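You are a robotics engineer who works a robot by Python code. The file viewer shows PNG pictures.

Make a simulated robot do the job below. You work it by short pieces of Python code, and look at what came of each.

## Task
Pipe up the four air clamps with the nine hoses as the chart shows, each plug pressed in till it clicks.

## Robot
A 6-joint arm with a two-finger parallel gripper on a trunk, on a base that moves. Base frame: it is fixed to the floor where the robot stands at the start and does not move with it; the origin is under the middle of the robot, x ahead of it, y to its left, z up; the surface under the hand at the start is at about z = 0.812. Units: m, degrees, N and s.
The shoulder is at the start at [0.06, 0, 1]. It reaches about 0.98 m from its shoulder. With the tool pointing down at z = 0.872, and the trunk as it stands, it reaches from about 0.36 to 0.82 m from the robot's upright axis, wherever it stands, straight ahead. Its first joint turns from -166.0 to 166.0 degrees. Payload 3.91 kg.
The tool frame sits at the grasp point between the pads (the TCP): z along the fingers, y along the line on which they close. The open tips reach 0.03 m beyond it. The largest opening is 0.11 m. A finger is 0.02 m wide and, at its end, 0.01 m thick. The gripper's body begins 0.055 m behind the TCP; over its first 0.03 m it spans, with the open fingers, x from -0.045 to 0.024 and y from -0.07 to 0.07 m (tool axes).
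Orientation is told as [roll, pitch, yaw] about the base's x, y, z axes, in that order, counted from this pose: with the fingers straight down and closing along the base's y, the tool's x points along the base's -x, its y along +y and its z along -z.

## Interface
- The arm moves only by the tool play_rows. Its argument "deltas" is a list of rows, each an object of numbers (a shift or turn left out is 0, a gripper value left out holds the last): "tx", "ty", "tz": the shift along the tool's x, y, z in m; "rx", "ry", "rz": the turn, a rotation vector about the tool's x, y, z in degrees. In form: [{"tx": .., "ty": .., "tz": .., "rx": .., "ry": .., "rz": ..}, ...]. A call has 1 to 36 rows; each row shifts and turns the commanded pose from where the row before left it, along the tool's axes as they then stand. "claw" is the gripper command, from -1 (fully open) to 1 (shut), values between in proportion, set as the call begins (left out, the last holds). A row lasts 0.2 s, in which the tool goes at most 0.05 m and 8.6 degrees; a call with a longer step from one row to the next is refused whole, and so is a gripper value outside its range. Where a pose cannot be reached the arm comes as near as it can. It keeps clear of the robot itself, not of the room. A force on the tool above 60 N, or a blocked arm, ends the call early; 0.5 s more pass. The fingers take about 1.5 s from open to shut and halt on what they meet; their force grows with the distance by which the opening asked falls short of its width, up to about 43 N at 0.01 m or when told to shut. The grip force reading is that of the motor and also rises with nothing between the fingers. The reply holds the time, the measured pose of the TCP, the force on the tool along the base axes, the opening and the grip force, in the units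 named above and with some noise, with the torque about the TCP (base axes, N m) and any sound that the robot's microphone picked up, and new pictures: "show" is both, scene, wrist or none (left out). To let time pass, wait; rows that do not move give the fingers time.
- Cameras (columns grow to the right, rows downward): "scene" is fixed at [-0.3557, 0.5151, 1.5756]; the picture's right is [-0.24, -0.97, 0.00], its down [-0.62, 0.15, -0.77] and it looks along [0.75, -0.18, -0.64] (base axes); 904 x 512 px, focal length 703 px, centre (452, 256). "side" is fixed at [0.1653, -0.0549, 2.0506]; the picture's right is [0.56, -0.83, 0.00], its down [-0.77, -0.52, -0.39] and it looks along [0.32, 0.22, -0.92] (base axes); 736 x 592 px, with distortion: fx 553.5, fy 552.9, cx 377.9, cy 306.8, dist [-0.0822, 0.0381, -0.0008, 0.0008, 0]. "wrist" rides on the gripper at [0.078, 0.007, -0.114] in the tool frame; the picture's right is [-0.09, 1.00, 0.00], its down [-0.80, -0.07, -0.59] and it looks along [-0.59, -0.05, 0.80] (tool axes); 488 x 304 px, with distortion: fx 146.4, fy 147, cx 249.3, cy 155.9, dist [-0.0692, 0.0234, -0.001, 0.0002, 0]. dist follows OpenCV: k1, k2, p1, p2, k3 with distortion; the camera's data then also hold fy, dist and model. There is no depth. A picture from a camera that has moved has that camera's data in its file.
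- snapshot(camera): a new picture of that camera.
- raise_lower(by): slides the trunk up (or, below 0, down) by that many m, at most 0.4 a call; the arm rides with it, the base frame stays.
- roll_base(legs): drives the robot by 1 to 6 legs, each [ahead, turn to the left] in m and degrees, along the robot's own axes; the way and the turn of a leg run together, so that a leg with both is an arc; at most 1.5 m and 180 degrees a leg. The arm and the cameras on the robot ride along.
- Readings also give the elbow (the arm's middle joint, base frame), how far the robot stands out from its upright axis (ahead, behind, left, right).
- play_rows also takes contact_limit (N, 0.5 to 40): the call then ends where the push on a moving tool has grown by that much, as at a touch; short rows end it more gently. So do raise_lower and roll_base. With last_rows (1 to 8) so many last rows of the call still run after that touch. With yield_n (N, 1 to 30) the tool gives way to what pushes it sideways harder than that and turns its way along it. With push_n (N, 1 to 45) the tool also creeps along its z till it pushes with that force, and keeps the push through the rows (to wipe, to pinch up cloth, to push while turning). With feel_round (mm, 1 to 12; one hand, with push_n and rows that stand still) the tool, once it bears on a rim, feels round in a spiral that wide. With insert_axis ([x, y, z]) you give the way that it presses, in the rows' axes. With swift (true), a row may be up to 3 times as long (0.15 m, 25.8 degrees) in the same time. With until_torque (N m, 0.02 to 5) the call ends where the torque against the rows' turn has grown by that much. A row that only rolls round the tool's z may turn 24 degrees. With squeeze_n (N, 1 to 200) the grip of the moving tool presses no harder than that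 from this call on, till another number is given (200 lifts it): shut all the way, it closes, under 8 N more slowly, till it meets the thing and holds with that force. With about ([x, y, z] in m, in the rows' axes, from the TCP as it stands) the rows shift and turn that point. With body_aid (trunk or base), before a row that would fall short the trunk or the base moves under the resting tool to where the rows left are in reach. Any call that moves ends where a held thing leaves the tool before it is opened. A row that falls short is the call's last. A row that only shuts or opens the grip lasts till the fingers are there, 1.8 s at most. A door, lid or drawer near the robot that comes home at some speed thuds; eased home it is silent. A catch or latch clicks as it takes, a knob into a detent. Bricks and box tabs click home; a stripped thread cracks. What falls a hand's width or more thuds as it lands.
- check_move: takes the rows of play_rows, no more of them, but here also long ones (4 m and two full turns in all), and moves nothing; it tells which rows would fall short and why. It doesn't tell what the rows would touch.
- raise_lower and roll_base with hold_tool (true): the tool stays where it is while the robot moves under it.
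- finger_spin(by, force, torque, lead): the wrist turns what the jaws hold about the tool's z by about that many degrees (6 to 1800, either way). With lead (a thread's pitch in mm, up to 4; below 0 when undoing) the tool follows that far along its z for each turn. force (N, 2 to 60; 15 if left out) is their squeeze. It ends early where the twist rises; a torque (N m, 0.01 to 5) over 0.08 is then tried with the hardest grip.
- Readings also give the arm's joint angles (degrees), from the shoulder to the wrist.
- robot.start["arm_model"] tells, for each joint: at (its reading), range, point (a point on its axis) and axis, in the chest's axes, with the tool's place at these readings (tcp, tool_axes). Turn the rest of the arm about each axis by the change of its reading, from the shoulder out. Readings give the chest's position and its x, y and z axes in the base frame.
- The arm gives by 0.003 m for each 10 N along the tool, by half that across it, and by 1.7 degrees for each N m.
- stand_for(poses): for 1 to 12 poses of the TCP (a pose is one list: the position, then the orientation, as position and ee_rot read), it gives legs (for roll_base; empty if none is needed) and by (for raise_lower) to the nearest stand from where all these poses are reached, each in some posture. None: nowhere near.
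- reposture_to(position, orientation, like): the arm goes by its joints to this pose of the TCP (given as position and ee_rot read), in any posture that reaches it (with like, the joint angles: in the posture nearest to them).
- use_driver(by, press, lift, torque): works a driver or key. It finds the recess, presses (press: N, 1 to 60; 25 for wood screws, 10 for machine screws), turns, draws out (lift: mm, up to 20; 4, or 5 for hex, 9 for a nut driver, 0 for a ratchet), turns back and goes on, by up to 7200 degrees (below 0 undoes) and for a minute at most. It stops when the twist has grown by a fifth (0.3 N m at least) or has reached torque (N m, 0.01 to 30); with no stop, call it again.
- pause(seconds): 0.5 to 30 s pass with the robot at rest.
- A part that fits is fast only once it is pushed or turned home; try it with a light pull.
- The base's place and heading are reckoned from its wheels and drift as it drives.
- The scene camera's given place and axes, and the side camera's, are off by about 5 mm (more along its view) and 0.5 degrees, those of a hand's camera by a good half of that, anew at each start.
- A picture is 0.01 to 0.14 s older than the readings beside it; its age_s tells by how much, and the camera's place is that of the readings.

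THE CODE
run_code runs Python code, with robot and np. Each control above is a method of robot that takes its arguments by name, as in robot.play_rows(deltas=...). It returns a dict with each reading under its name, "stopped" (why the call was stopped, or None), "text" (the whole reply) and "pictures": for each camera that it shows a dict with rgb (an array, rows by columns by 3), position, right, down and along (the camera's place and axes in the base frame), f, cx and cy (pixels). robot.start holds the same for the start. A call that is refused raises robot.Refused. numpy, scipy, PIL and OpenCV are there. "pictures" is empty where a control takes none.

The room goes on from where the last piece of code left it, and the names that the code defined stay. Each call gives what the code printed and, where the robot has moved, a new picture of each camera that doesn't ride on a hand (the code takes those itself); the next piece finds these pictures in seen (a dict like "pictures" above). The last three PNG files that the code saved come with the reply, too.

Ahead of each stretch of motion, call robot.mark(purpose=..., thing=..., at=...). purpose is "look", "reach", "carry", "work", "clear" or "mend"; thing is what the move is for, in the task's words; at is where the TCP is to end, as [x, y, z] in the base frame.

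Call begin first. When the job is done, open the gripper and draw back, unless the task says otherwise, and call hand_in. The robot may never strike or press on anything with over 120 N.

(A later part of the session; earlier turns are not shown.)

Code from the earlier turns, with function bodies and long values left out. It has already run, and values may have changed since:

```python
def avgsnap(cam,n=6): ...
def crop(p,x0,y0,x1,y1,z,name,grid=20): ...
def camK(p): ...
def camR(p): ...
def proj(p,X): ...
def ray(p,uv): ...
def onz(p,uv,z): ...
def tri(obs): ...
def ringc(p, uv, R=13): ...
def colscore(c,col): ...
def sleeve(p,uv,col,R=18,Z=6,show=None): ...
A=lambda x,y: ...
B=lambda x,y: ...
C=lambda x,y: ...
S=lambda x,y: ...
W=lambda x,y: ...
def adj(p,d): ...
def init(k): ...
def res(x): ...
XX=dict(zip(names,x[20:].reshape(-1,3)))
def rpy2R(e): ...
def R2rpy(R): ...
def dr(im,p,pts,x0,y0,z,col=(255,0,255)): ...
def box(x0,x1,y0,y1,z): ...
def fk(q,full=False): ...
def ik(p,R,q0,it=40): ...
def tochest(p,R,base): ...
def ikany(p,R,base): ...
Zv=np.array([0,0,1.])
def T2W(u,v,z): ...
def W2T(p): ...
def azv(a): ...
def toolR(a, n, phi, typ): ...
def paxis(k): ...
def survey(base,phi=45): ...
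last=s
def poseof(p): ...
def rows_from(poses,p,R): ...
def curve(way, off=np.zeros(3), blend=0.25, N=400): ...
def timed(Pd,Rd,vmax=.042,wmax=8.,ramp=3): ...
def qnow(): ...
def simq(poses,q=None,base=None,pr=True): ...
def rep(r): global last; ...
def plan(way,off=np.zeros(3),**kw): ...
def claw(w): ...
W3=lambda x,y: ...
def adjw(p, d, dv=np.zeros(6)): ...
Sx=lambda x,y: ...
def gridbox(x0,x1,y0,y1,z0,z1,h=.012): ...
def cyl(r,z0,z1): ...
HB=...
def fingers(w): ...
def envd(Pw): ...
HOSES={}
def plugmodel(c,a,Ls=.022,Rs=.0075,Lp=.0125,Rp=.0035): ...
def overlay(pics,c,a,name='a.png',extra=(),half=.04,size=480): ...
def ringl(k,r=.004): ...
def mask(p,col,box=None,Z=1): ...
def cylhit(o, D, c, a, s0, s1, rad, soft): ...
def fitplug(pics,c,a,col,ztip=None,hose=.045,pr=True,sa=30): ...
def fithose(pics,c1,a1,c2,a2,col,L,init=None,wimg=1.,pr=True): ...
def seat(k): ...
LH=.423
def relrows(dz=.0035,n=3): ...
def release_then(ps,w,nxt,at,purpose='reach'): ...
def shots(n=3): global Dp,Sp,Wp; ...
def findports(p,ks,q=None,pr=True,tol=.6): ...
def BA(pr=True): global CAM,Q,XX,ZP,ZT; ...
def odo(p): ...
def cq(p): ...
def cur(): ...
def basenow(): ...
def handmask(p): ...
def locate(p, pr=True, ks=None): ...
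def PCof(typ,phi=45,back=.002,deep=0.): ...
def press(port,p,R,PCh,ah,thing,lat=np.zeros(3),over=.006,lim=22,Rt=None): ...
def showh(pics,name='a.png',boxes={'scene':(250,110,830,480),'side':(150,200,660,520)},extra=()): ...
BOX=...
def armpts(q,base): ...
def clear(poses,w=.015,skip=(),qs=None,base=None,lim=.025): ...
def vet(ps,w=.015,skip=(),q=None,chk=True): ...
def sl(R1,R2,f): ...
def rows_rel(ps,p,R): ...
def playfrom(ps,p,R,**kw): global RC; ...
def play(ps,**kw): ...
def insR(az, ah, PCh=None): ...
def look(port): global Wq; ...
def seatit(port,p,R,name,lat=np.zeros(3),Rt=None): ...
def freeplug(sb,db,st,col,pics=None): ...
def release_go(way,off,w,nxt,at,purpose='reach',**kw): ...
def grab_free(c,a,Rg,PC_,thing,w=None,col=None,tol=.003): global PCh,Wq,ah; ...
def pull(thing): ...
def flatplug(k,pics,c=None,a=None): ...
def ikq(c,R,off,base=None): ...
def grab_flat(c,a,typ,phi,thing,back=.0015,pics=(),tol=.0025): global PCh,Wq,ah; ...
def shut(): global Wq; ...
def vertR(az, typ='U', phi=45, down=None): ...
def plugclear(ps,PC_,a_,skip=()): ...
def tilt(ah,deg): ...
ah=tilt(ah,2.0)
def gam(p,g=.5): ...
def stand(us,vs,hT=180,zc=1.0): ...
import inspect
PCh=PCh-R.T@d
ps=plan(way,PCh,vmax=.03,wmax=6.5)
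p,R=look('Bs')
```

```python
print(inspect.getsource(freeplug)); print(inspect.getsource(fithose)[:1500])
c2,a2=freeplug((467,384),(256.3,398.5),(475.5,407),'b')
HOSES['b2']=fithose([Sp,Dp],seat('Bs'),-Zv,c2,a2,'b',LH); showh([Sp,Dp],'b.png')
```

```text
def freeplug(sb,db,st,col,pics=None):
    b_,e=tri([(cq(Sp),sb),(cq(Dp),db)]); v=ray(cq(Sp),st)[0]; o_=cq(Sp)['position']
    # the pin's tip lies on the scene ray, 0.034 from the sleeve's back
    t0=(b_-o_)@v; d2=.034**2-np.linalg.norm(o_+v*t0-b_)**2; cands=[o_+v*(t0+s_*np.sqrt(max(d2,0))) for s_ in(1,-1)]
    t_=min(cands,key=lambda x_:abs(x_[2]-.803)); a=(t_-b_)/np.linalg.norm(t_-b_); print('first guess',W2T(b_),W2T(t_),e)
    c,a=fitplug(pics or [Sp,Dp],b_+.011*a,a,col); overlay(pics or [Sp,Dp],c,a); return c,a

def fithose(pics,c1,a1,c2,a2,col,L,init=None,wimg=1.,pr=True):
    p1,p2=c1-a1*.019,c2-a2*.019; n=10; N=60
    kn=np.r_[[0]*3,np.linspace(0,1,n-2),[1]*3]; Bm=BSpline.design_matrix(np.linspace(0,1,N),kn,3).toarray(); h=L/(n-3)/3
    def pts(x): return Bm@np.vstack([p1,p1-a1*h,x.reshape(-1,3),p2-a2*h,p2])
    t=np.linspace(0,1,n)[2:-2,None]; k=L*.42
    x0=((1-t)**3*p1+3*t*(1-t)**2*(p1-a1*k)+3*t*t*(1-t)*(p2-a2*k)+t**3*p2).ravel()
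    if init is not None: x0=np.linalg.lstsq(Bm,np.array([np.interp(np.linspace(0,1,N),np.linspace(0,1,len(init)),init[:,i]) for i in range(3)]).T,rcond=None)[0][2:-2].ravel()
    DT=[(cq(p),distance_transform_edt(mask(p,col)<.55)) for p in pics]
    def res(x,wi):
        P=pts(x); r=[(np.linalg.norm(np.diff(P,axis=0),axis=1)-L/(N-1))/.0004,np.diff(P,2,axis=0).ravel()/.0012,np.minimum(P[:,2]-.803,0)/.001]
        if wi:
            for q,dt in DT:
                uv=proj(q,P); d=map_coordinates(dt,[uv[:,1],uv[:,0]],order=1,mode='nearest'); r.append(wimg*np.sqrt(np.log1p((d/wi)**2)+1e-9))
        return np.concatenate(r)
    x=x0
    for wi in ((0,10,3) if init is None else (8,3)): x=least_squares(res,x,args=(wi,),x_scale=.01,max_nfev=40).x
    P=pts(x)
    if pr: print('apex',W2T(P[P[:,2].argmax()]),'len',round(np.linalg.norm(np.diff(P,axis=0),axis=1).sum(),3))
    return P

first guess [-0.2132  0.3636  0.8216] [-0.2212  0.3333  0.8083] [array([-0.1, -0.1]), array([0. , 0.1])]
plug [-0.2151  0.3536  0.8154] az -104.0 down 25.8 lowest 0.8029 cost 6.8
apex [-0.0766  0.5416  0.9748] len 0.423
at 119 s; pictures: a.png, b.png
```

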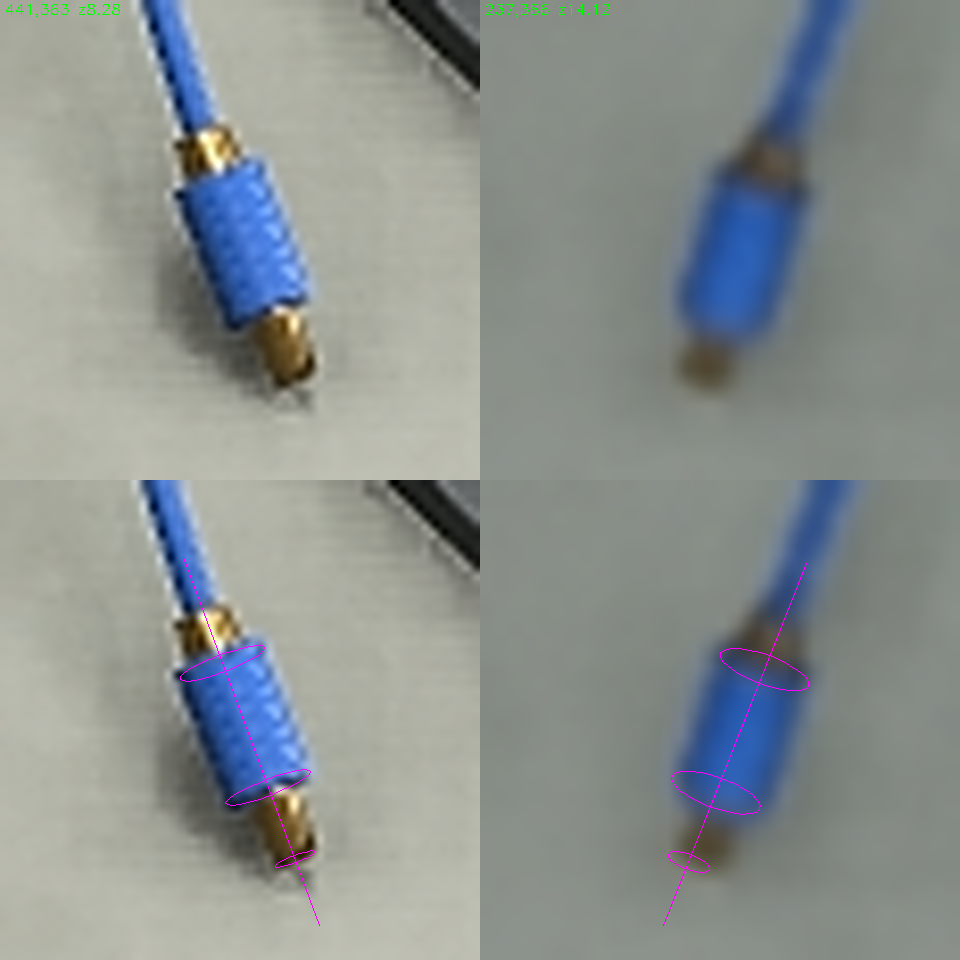

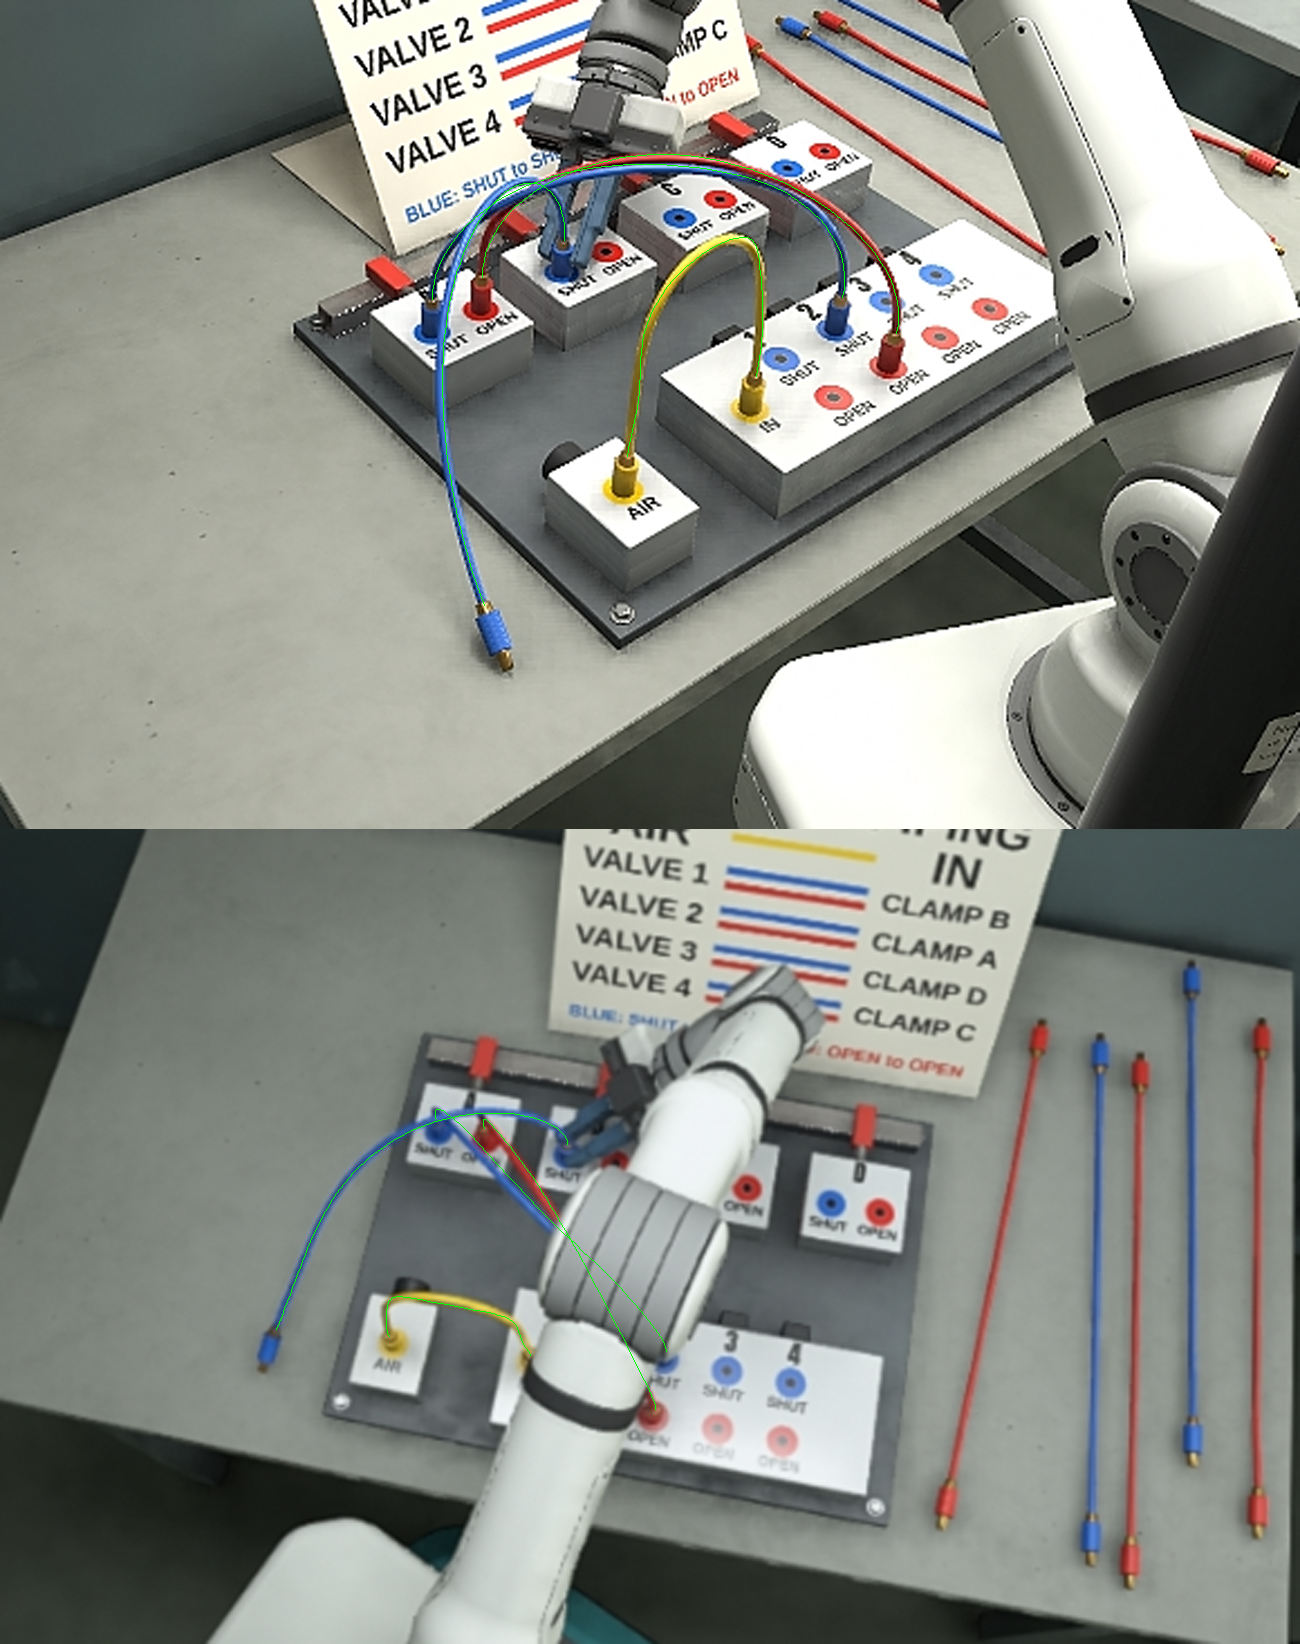

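```python
print({k:v for k,v in last.items() if k not in('pictures','text')})
print('yellow apex',W2T(HOSES['y'][HOSES['y'][:,2].argmax()]))
for phi in (50,55,60):
    PC2,at,nt=PCof('T',phi,.001,.005); Rg=vertR(-104,'T',phi,25.8)
    print(phi,'here',ikq(c2,Rg,PC2),[ (us,ikq(c2,Rg,PC2,stand(us,0))) for us in(.35,.4,.45)])
    for az in(-95,-100,-105):
        Ri=toolR(-Zv,azv(az),phi,'T'); print('   1s',az,[(us,ikq(seat('1s'),Ri,PC2,stand(us,0))) for us in(.35,.47,.52)]); clear([(seat('1s')-Ri@PC2,Ri)],skip=('b2',))
print({k:(v.min(0),v.max(0)) for k,v in HB.items()})
```

```text
{'stopped': None, 'clock': 118.3, 'position': [0.5496, 0.1971, 0.8887], 'ee_rot': [-0.2, -49.6, 143.2], 'contact_force': [2.3, -0.6, -8.7], 'mean force': [1.34, -1.1, -8.46], 'torque': [-0.19, -0.23, 0.02], 'grip_width': 0.0146, 'grasp_force': 42.5, 'joint angles': [-9.5, 47.5, 0.0, 84.6, 33.5, 87.2, -147.6], 'elbow': [0.3765, 0.0542, 1.2422], "joints allow a turn about the tool's z of": [320.0, -20.0], 'trunk travel left (down, up)': [-0.425, 0.185], 'robot x, y, heading': [-0.0024, -0.0011, 0.0], 'stands out': [0.735, 0.26, 0.263, 0.263], 'chest position': [0.0017, 0.0007, 0.9998], 'chest axes': [[1.0, 0.0, -0.001], [0.0, 1.0, -0.0001], [0.001, 0.0001, 1.0]]}
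yellow apex [-0.0425  0.3738  1.0253]
50 here (array([ -55.,   26.,  125.,   16.,   40., -147.]), 22) [(0.35, (array([  37.,   55.,   66.,   14.,   65., -119.]), 50)), (0.4, (array([  34.,   63.,   50.,   14.,   72., -115.]), 43)), (0.45, (array([  32.,   77.,   21.,   13.,   87., -110.]), 19))]
   1s -95 [(0.35, (array([  38.,   24.,  134., -104.,   41.,  -28.]), 13)), (0.47, (array([ 29.,  33., 117., -85.,  45., -42.]), 30)), (0.52, (array([ 26.,  37., 108., -79.,  47., -48.]), 39))]
clear {'body': (0.0347, 'valve', 0), 'fing': (0.0026, 'valve', 0)} hoses {('y', 'body'): (0.011, 0), ('r1', 'body'): (0.006, 0)}
   1s -100 [(0.35, (array([ 37.,  25., 132., -96.,  43., -30.]), 15)), (0.47, (array([ 29.,  34., 114., -79.,  48., -43.]), 33)), (0.52, (array([ 26.,  38., 105., -74.,  50., -49.]), 42))]
clear {'body': (0.0342, 'valve', 0), 'fing': (0.0026, 'valve', 0)} hoses {('y', 'body'): (0.006, 0), ('r1', 'body'): (0.01, 0), ('y', 'fing'): (0.024, 0)}
   1s -105 [(0.35, (array([ 36.,  26., 130., -90.,  46., -32.]), 17)), (0.47, (array([ 28.,  35., 111., -74.,  51., -44.]), 36)), (0.52, (array([ 26.,  39., 102., -69.,  54., -49.]), 45))]
clear {'body': (0.0338, 'valve', 0), 'fing': (0.0026, 'valve', 0)} hoses {('y', 'body'): (0.002, 0), ('r1', 'body'): (0.014, 0), ('y', 'fing'): (0.02, 0)}
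55 here (array([ -57.,   24.,  128.,   12.,   35., -142.]), 19) [(0.35, (array([  35.,   54.,   68.,   10.,   62., -116.]), 53)), (0.4, (array([  33.,   61.,   53.,    9.,   69., -112.]), 46)), (0.45, (array([  31.,   73.,   28.,    9.,   81., -108.]), 26))]
   1s -95 [(0.35, (array([  37.,   26.,  136., -108.,   47.,  -21.]), 11)), (0.47, (array([ 28.,  34., 118., -91.,  49., -35.]), 29)), (0.52, (array([ 25.,  38., 109., -84.,  51., -41.]), 38))]
clear {'body': (0.0271, 'valve', 0), 'fing': (0.0021, 'valve', 0)} hoses {('y', 'body'): (0.017, 0), ('r1', 'body'): (0.01, 0)}
   1s -100 [(0.35, (array([  35.,   27.,  133., -101.,   49.,  -24.]), 14)), (0.47, (array([ 27.,  35., 115., -84.,  52., -37.]), 32)), (0.52, (array([ 25.,  39., 106., -79.,  54., -43.]), 41))]
clear {'body': (0.0262, 'valve', 0), 'fing': (0.0021, 'valve', 0)} hoses {('y', 'body'): (0.012, 0), ('r1', 'body'): (0.015, 0), ('y', 'fing'): (0.024, 0)}
   1s -105 [(0.35, (array([ 35.,  28., 131., -94.,  51., -26.]), 16)), (0.47, (array([ 27.,  37., 112., -79.,  55., -39.]), 35)), (0.52, (array([ 24.,  41., 103., -74.,  57., -44.]), 44))]
clear {'body': (0.0254, 'valve', 0), 'fing': (0.0021, 'valve', 0)} hoses {('y', 'body'): (0.007, 0), ('r1', 'body'): (0.019, 0), ('y', 'fing'): (0.02, 0)}
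60 here (array([ -59.,   22.,  130.,    6.,   30., -135.]), 17) [(0.35, (array([  34.,   53.,   70.,    5.,   59., -112.]), 56)), (0.4, (array([  31.,   60.,   56.,    4.,   66., -109.]), 49)), (0.45, (array([  29.,   71.,   33.,    4.,   77., -106.]), 31))]
   1s -95 [(0.35, (array([  35.,   29.,  136., -111.,   53.,  -16.]), 11)), (0.47, (array([ 27.,  36., 118., -95.,  54., -30.]), 29)), (0.52, (array([ 24.,  40., 110., -89.,  55., -36.]), 37))]
clear {'body': (0.0198, 'valve', 0), 'fing': (0.0016, 'valve', 0)} hoses {('y', 'body'): (0.022, 0), ('r1', 'body'): (0.014, 0)}
   1s -100 [(0.35, (array([  34.,   30.,  134., -104.,   55.,  -19.]), 13)), (0.47, (array([ 26.,  37., 115., -89.,  56., -32.]), 32)), (0.52, (array([ 23.,  41., 106., -83.,  58., -38.]), 41))]
clear {'body': (0.0185, 'valve', 0), 'fing': (0.0016, 'valve', 0)} hoses {('y', 'body'): (0.018, 0), ('r1', 'body'): (0.019, 0), ('y', 'fing'): (0.023, 0)}
   1s -105 [(0.35, (array([ 33.,  31., 131., -97.,  56., -21.]), 16)), (0.47, (array([ 25.,  39., 112., -83.,  59., -34.]), 35)), (0.52, (array([ 23.,  43., 103., -78.,  61., -40.]), 44))]
clear {'body': (0.0172, 'valve', 0), 'fing': (0.0016, 'valve', 0)} hoses {('y', 'body'): (0.013, 0), ('r1', 'body'): (0.024, 0), ('y', 'fing'): (0.02, 0)}
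{'body': (array([-0.045, -0.058, -0.105]), array([ 0.024,  0.058, -0.055])), 'cam': (array([ 0.03  , -0.0096, -0.1481]), array([ 0.1122,  0.0265, -0.0985])), 'wrist': (array([-0.05, -0.05, -0.25]), array([ 0.05 ,  0.05 , -0.116]))}
at 119 s; pictures: none, as the robot has not moved
```

```python
for us,vs in((.42,-.015),(.45,-.015),(.48,-.015),(.51,-.015)):
    B=stand(us,vs); print('stand',us,vs)
    for port,azs,typ,phi in(('Bo',(30,45,55),'U',50),('Cs',(30,50),'U',50),('Do',(30,50),'U',50),('1o',(-105,),'T',50),('4s',(0,),'T',50),('3s',(-85,-90,-100),'T',55),('3o',(-90,-110),'T',50)):
        PC_=PCof(typ,phi,.001,.003)[0]; print('  ',port,[(az,)+tuple(ikq(seat(port)+.02*Zv,toolR(-Zv,azv(az),phi,typ),PC_,B)) for az in azs])
    PC_=PCof('U',50,.001,0)[0]
    for k,az in(('r2f',84),('b4f',92),('r4f',90)): print('  ',k,ikq(XX[k],toolR(azv(az),Zv,50,'U'),PC_,B),ikq(XX[k],toolR(azv(az),Zv,50,'T'),PC_,B))
print(BOX)
```

```text
stand 0.42 -0.015
   Bo [(30, array([  73.,   58.,   59.,   49.,   81., -119.]), 34), (45, array([  72.,   68.,   40.,   44.,   97., -121.]), 18), (55, array([  70.,   85.,    4.,   44.,  117., -114.]), -99)]
   Cs [(30, array([  79.,   55.,   66.,   47.,   83., -125.]), 32), (50, array([  77.,   66.,   44.,   39.,  102., -129.]), 13)]
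   Do [(30, array([  93.,   53.,   70.,   40.,   90., -135.]), 25), (50, array([  89.,   61.,   53.,   31.,  105., -142.]), 10)]
   1o [(-105, array([ 27.,  27., 122., -76.,  51., -40.]), 25)]
   4s [(0, array([ 90.,  26., 126.,  68.,  56.,  36.]), 21)]
   3s [(-85, array([  47.,   20.,  143., -131.,   42.,  -16.]), 4), (-90, array([  44.,   20.,  141., -122.,   44.,  -19.]), 6), (-100, array([  41.,   23.,  137., -105.,   47.,  -24.]), 10)]
   3o [(-90, array([  39.,   16.,  145., -112.,   40.,  -24.]), 2), (-110, array([ 34.,  20., 136., -84.,  48., -31.]), 11)]
   r2f (array([  90.,   56.,   73.,  -18.,   12., -158.]), 14) (array([ 90.,  56.,  73., -19.,  11.,  23.]), 62)
   b4f (array([ 103.,   87.,    8.,   13.,   46., -200.]), -99) (array([103.,  86.,  10.,  13.,  46., -21.]), -99)
   r4f (array([109.,  71.,  41.,  23.,  31., 145.]), 27) (array([109.,  71.,  42.,  24.,  31., -35.]), 40)
stand 0.45 -0.015
   Bo [(30, array([  70.,   60.,   56.,   50.,   81., -117.]), 34), (45, array([  69.,   71.,   33.,   45.,   99., -117.]), 16), (55, array([  68.,   82.,   12.,   43.,  113., -116.]), -99)]
   Cs [(30, array([  76.,   56.,   64.,   48.,   82., -123.]), 33), (50, array([  74.,   68.,   40.,   40.,  102., -126.]), 13)]
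   Do [(30, array([  90.,   53.,   70.,   42.,   88., -134.]), 27), (50, array([  87.,   62.,   53.,   33.,  104., -140.]), 11)]
   1o [(-105, array([ 25.,  30., 117., -73.,  52., -43.]), 30)]
   4s [(0, array([ 86.,  26., 125.,  71.,  54.,  37.]), 22)]
   3s [(-85, array([  43.,   21.,  140., -125.,   42.,  -19.]), 7), (-90, array([  41.,   22.,  138., -116.,   44.,  -22.]), 9), (-100, array([  38.,   24.,  133., -100.,   47.,  -28.]), 14)]
   3o [(-90, array([  36.,   18.,  141., -107.,   40.,  -27.]), 6), (-110, array([ 32.,  22., 132., -80.,  50., -34.]), 15)]
   r2f (array([  88.,   56.,   73.,  -25.,   13., -149.]), 23) (array([ 88.,  56.,  73., -26.,  12.,  32.]), 62)
   b4f (array([101.,  84.,  14.,  12.,  43., 161.]), 11) (array([101.,  82.,  18.,  12.,  41., -19.]), 16)
   r4f (array([107.,  69.,  46.,  23.,  28., 147.]), 25) (array([107.,  68.,  47.,  23.,  28., -34.]), 45)
stand 0.48 -0.015
   Bo [(30, array([  68.,   62.,   52.,   50.,   81., -113.]), 34), (45, array([  67.,   77.,   21.,   46.,  101., -111.]), 14), (55, array([  66.,   82.,   11.,   44.,  112., -114.]), -99)]
   Cs [(30, array([  74.,   58.,   61.,   49.,   82., -121.]), 33), (50, array([  72.,   71.,   34.,   42.,  103., -123.]), 12)]
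   Do [(30, array([  88.,   53.,   70.,   43.,   87., -132.]), 28), (50, array([  85.,   62.,   52.,   34.,  103., -138.]), 12)]
   1o [(-105, array([ 24.,  32., 112., -70.,  54., -45.]), 35)]
   4s [(0, array([ 82.,  26., 125.,  74.,  52.,  38.]), 22)]
   3s [(-85, array([  40.,   23.,  136., -119.,   42.,  -23.]), 11), (-90, array([  38.,   24.,  134., -111.,   44.,  -26.]), 13), (-100, array([ 35.,  26., 129., -96.,  48., -31.]), 18)]
   3o [(-90, array([  33.,   20.,  137., -102.,   41.,  -30.]), 10), (-110, array([ 30.,  25., 127., -76.,  51., -36.]), 20)]
   r2f (array([  85.,   56.,   72.,  -31.,   14., -142.]), 30) (array([ 85.,  56.,  73., -31.,  13.,  39.]), 62)
   b4f (array([ 99.,  79.,  25.,  11.,  37., 163.]), 9) (array([ 99.,  78.,  26.,  11.,  36., -17.]), 24)
   r4f (array([104.,  67.,  50.,  22.,  26., 149.]), 23) (array([104.,  67.,  51.,  22.,  25., -31.]), 49)
stand 0.51 -0.015
   Bo [(30, array([  66.,   65.,   46.,   50.,   81., -110.]), 34), (45, array([  65.,   82.,   10.,   47.,  104., -105.]), -99), (55, array([  64.,   82.,   10.,   44.,  111., -113.]), -99)]
   Cs [(30, array([  72.,   59.,   58.,   49.,   81., -118.]), 34), (50, array([  70.,   75.,   25.,   43.,  105., -118.]), 10)]
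   Do [(30, array([  85.,   54.,   69.,   44.,   86., -130.]), 29), (50, array([  82.,   63.,   51.,   36.,  103., -136.]), 12)]
   1o [(-105, array([ 22.,  35., 107., -67.,  56., -48.]), 40)]
   4s [(0, array([ 78.,  27., 124.,  77.,  50.,  39.]), 23)]
   3s [(-85, array([  37.,   25.,  132., -114.,   42.,  -26.]), 15), (-90, array([  35.,   26.,  130., -106.,   44.,  -29.]), 17), (-100, array([ 33.,  28., 125., -92.,  49., -34.]), 22)]
   3o [(-90, array([ 31.,  22., 133., -97.,  42., -34.]), 14), (-110, array([ 28.,  27., 123., -73.,  53., -39.]), 24)]
   r2f (array([  83.,   57.,   71.,  -35.,   15., -136.]), 36) (array([ 83.,  57.,  72., -35.,  15.,  45.]), 61)
   b4f (array([ 96.,  77.,  29.,   9.,  35., 166.]), 6) (array([ 96.,  77.,  30.,  10.,  34., -14.]), 28)
   r4f (array([102.,  66.,  53.,  20.,  23., 153.]), 19) (array([102.,  65.,  53.,  20.,  23., -28.]), 51)
{'table': (-0.501, 0.691, 0.263, 0.928, 0.77, 0.8008), 'board': (-0.157, 0.343, 0.304, 0.684, 0.8, 0.813), 'AIR': (-0.129, -0.07, 0.331, 0.44, 0.8, 0.857), 'valve': (-0.005, 0.315, 0.321, 0.46, 0.8, 0.857), 'rail': (-0.144, 0.33, 0.62, 0.68, 0.8, 0.852), 'A': (-0.129, -0.04, 0.535, 0.616, 0.8, 0.857), 'B': (-0.009000000000000008, 0.07999999999999999, 0.535, 0.616, 0.8, 0.857), 'C': (0.11099999999999999, 0.19999999999999998, 0.535, 0.616, 0.8, 0.857), 'D': (0.23099999999999998, 0.32, 0.535, 0.616, 0.8, 0.857)}
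at 119 s; pictures: none, as the robot has not moved
```

```python
PC2,at,nt=PCof('T',55,.001,.005); Rg=vertR(-104,'T',55,25.8)
p,R=cur(); c0=p+R@PC2
pre=c2-.035*Rg[:,2]
way=[(c0+.04*azv(30)+.04*Zv,R),(T2W(.04,.57,1.06),sl(R,Rg,.3)),(T2W(-.08,.47,1.09),sl(R,Rg,.65)),(T2W(-.2,.375,1.03),sl(R,Rg,.95)),(c2-.10*Rg[:,2],Rg),(pre,Rg)]
ps=plan(way,PC2); qs=vet(ps,.032)
```

```text
n 20 q end [ -57.   20.  126.   11.   41. -141.] min [ -57.    5.   76.    9.   41. -150.] max [  -8.   47.  126.   33.  101. -138.] step [6. 5. 6. 2. 6. 3.] margin 14 err 0.0
clear {'cam': (0.0371, 'C', 0), 'fing': (0.0098, 'B', 0)} hoses {('b2', 'fing'): (0.013, 0)}
every row is in reach
at 119 s; pictures: scene, side
```

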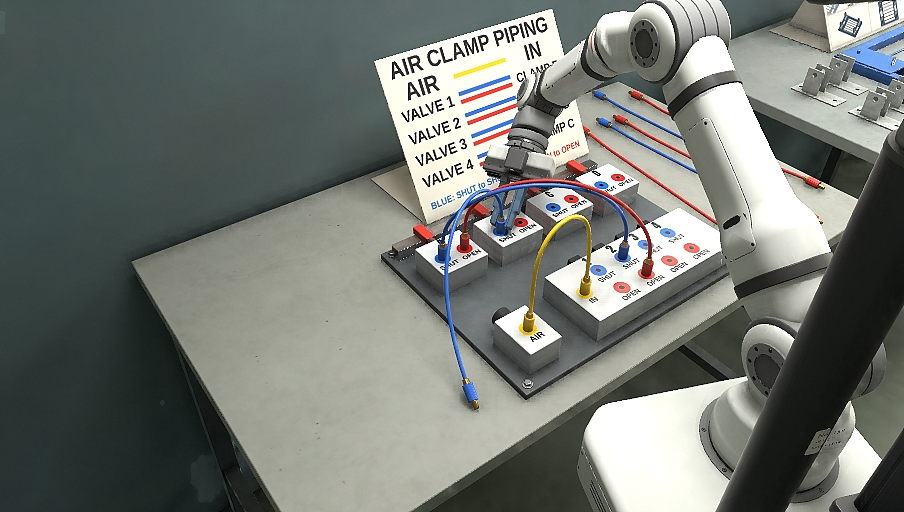

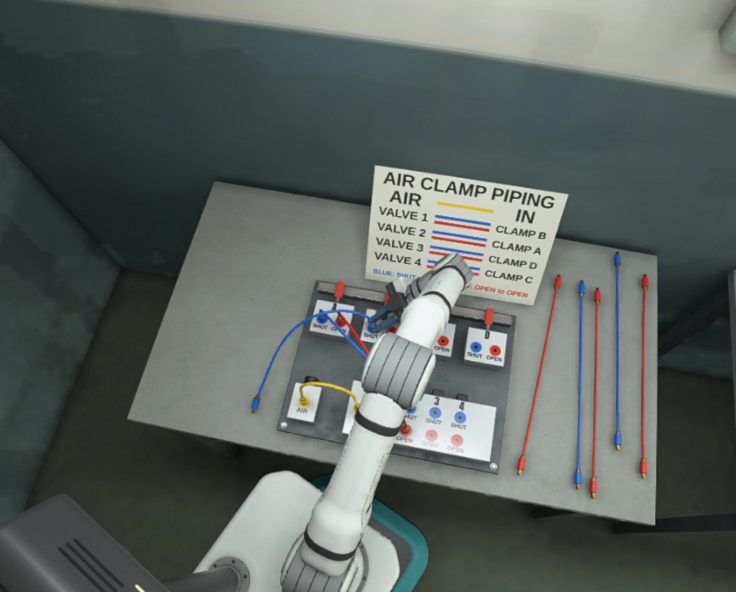

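```python
Sf,Df=Sp,Dp
release_go(way,PC2,.032,'blue hose from clamp B, free plug',c2-Rg@PC2)
shots(); Wq,p,R=locate(Wp)
c2n,a2n=fitplug([Sp,Dp,Wq],c2,a2,'b'); overlay([Sp,Dp,Wq],c2n,a2n); crop(Wp,0,0,488,304,3,'b.png')
```

```text
stop: None | t 123.7 | tcp(T) [-0.2105  0.3644  0.8724] rpy [  -0.4   -9.2 -171. ] | F [0.4, -0.5, -0.3] | w 0.0325 0.0 | q [ -56.2   19.9  126.4   10.8   40.2 -141.5] zc 1.0
   ["joints allow a turn about the tool's z of: [310.0, -30.0]"]
no rings
plug [-0.2156  0.3547  0.8152] az -102.8 down 31.7 lowest 0.8008 cost 39.6
at 124 s; pictures: scene, side, a.png, b.png
```

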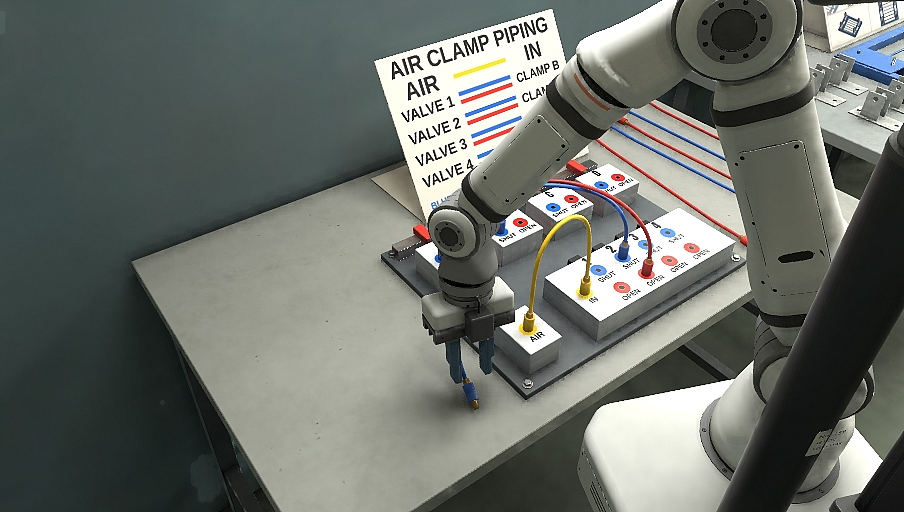

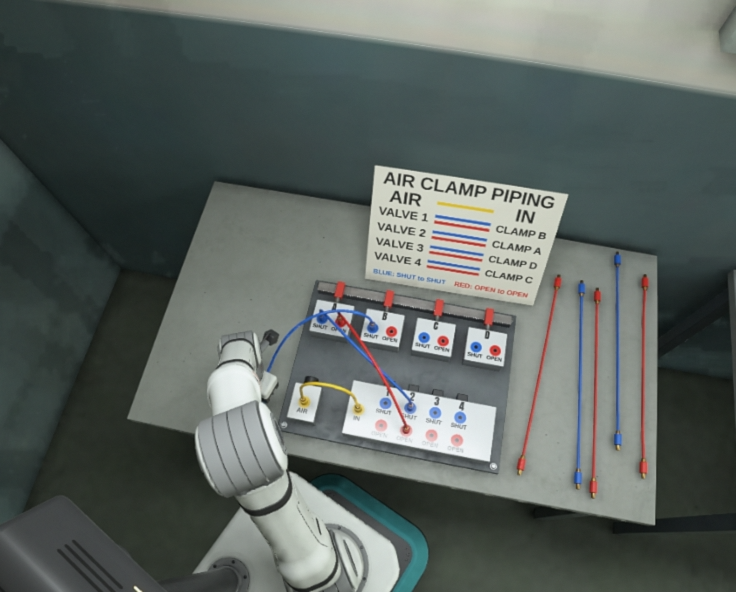

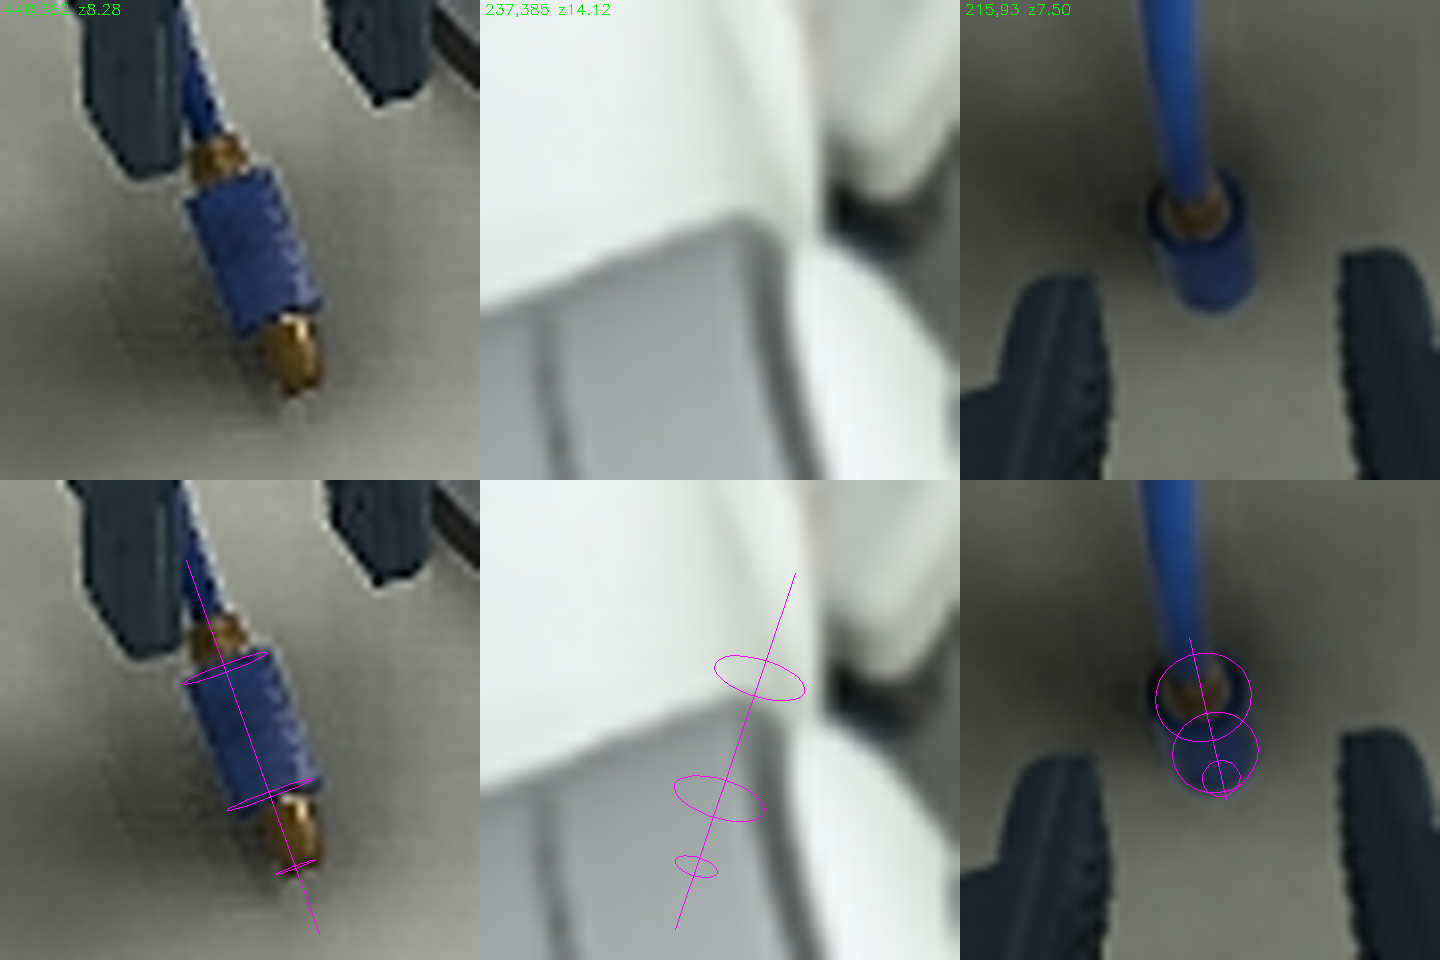

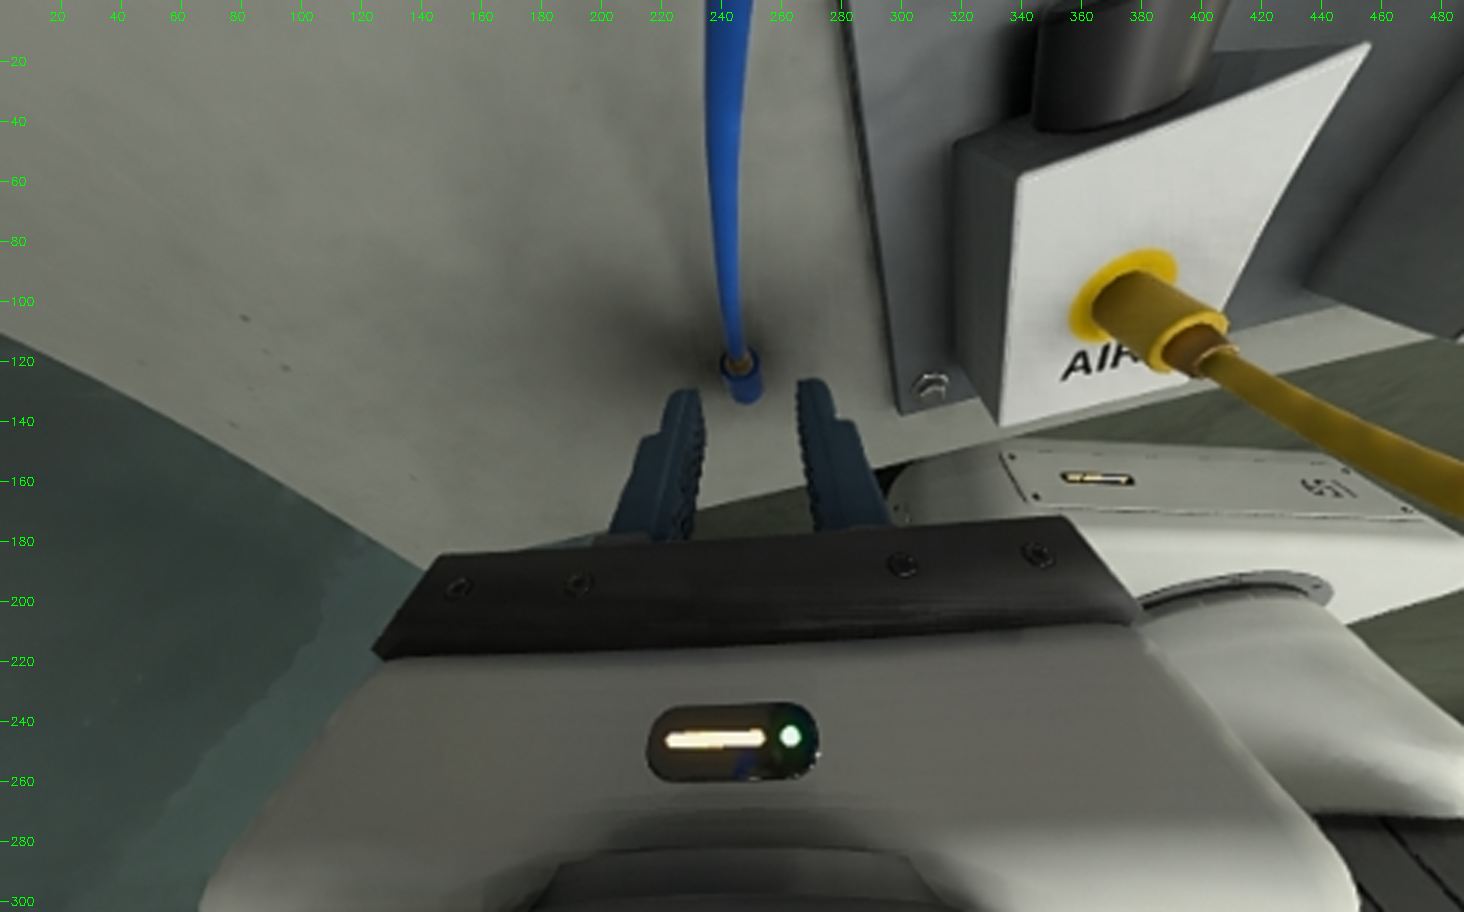

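```python
for pics in([Sp,Wq],[Sp,Df],[Sp,Df,Wq]):
    c2n,a2n=fitplug(pics,c2,a2,'b')
c2n,a2n=fitplug([Sp,Df,Wq],c2,a2,'b',ztip=.8008)
overlay([Sp,Df,Wq],c2n,a2n); print(W2T(HOSES['b2'][-8:]))
Rg=toolR(a2n,Zv,55,'T'); clear([(c2n-Rg@PC2,Rg)],.015,skip=('b2',))
```

```text
plug [-0.2156  0.3546  0.8153] az -102.8 down 31.9 lowest 0.8009 cost 15.9
plug [-0.2151  0.3542  0.8149] az -103.2 down 28.1 lowest 0.8016 cost 12.7
plug [-0.2154  0.3545  0.8151] az -102.6 down 30.4 lowest 0.8011 cost 19.4
plug [-0.2154  0.3544  0.8149] az -102.4 down 30.7 lowest 0.8008 cost 19.4
Traceback (most recent call last):
  File "code73", line 4, in <module>
    overlay([Sp,Df,Wq],c2n,a2n); print(W2T(HOSES['b2'][-8:]))
                                       ~~~^^^^^^^^^^^^^^^^^^
  File "code7", line 38, in W2T
    def W2T(p): return np.array([p@U,p@V,p[2]])
                       ~~~~~~~~^^^^^^^^^^^^^^^^
ValueError: setting an array element with a sequence. The requested array has an inhomogeneous shape after 1 dimensions. The detected shape was (3,) + inhomogeneous part.
at 124 s; pictures: a.png
```

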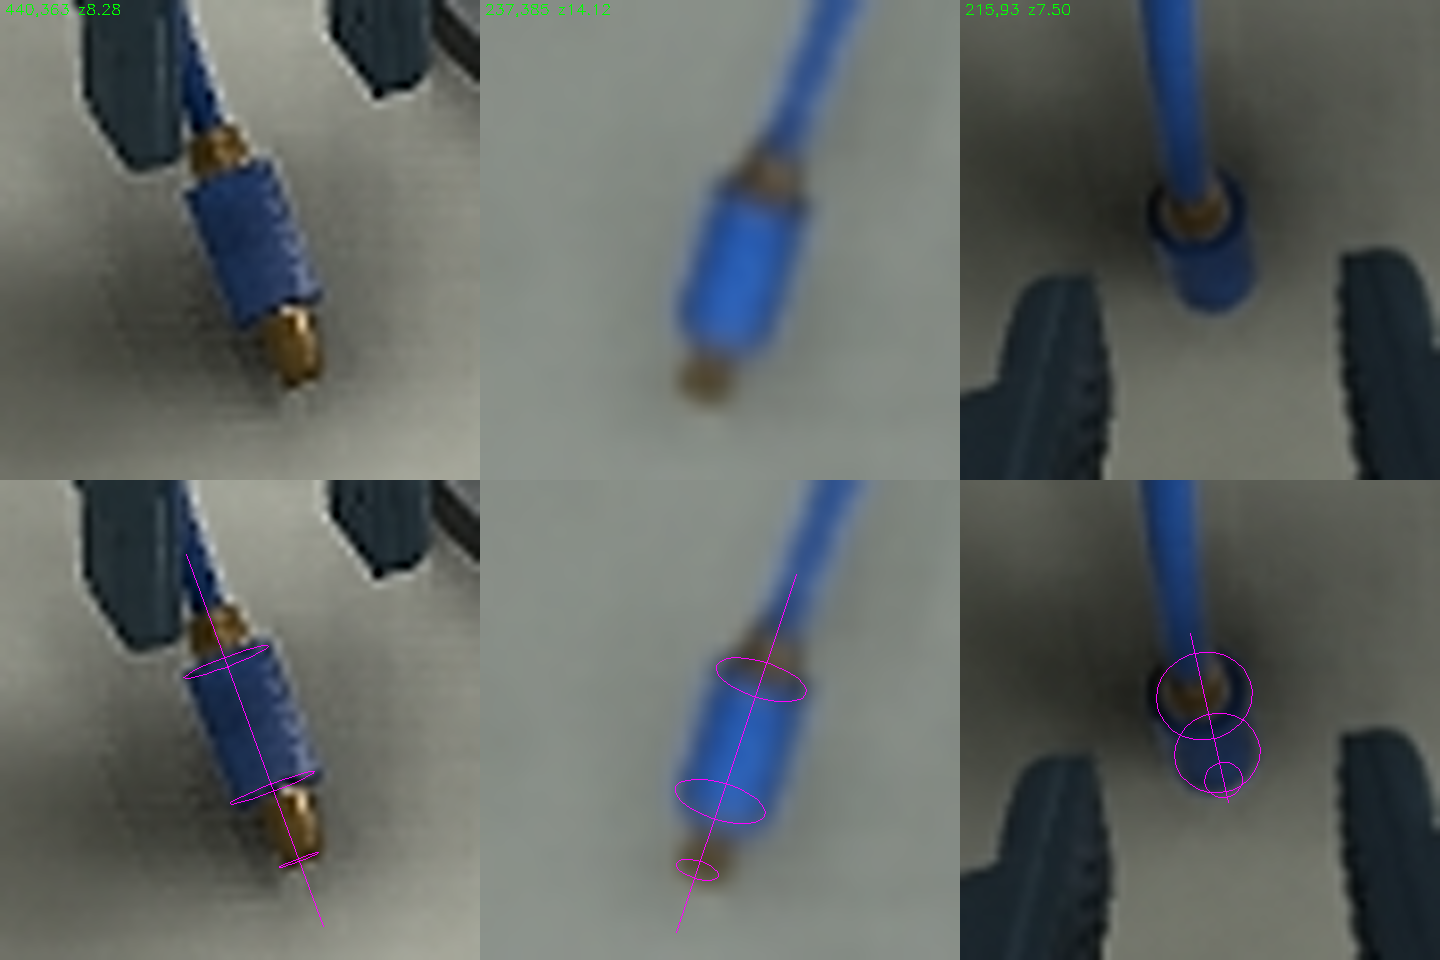

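```python
c2,a2=c2n,a2n
Rg=toolR(a2,Zv,55,'T'); print(grab_free(c2,a2,Rg,PC2,'blue hose from clamp B, free plug')); print(PCh,ah)
```

```text
clear {'fing': (0.0085, 'table', 3)} hoses {('b2', 'fing'): (0.013, 3)}
stop: None | t 125.0 | tcp(T) [-0.2141  0.3576  0.8418] rpy [   0.1   -4.4 -169.6] | F [0.4, -0.2, -0.6] | w 0.0325 0.1 | q [ -59.1   22.6  129.3    6.2   31.3 -136.7] zc 1.0
   ["joints allow a turn about the tool's z of: [310.0, -30.0]"]
no rings
plug off: along 0.4 out -1.9 side -0.6
stop: None | t 125.7 | tcp(T) [-0.214   0.3577  0.8417] rpy [   0.1   -4.4 -169.6] | F [0.4, 0.0, 1.1] | w 0.0139 43.3 | q [ -59.1   22.6  129.3    6.3   31.3 -136.7] zc 0.9999
   ['mean force: [0.11, 0.09, -0.1]', "joints allow a turn about the tool's z of: [310.0, -30.0]"]
no rings
True
[-0.0013 -0.      0.0271] [-0.8177 -0.      0.5757]
at 126 s; pictures: scene, side, a.png, b.png
```

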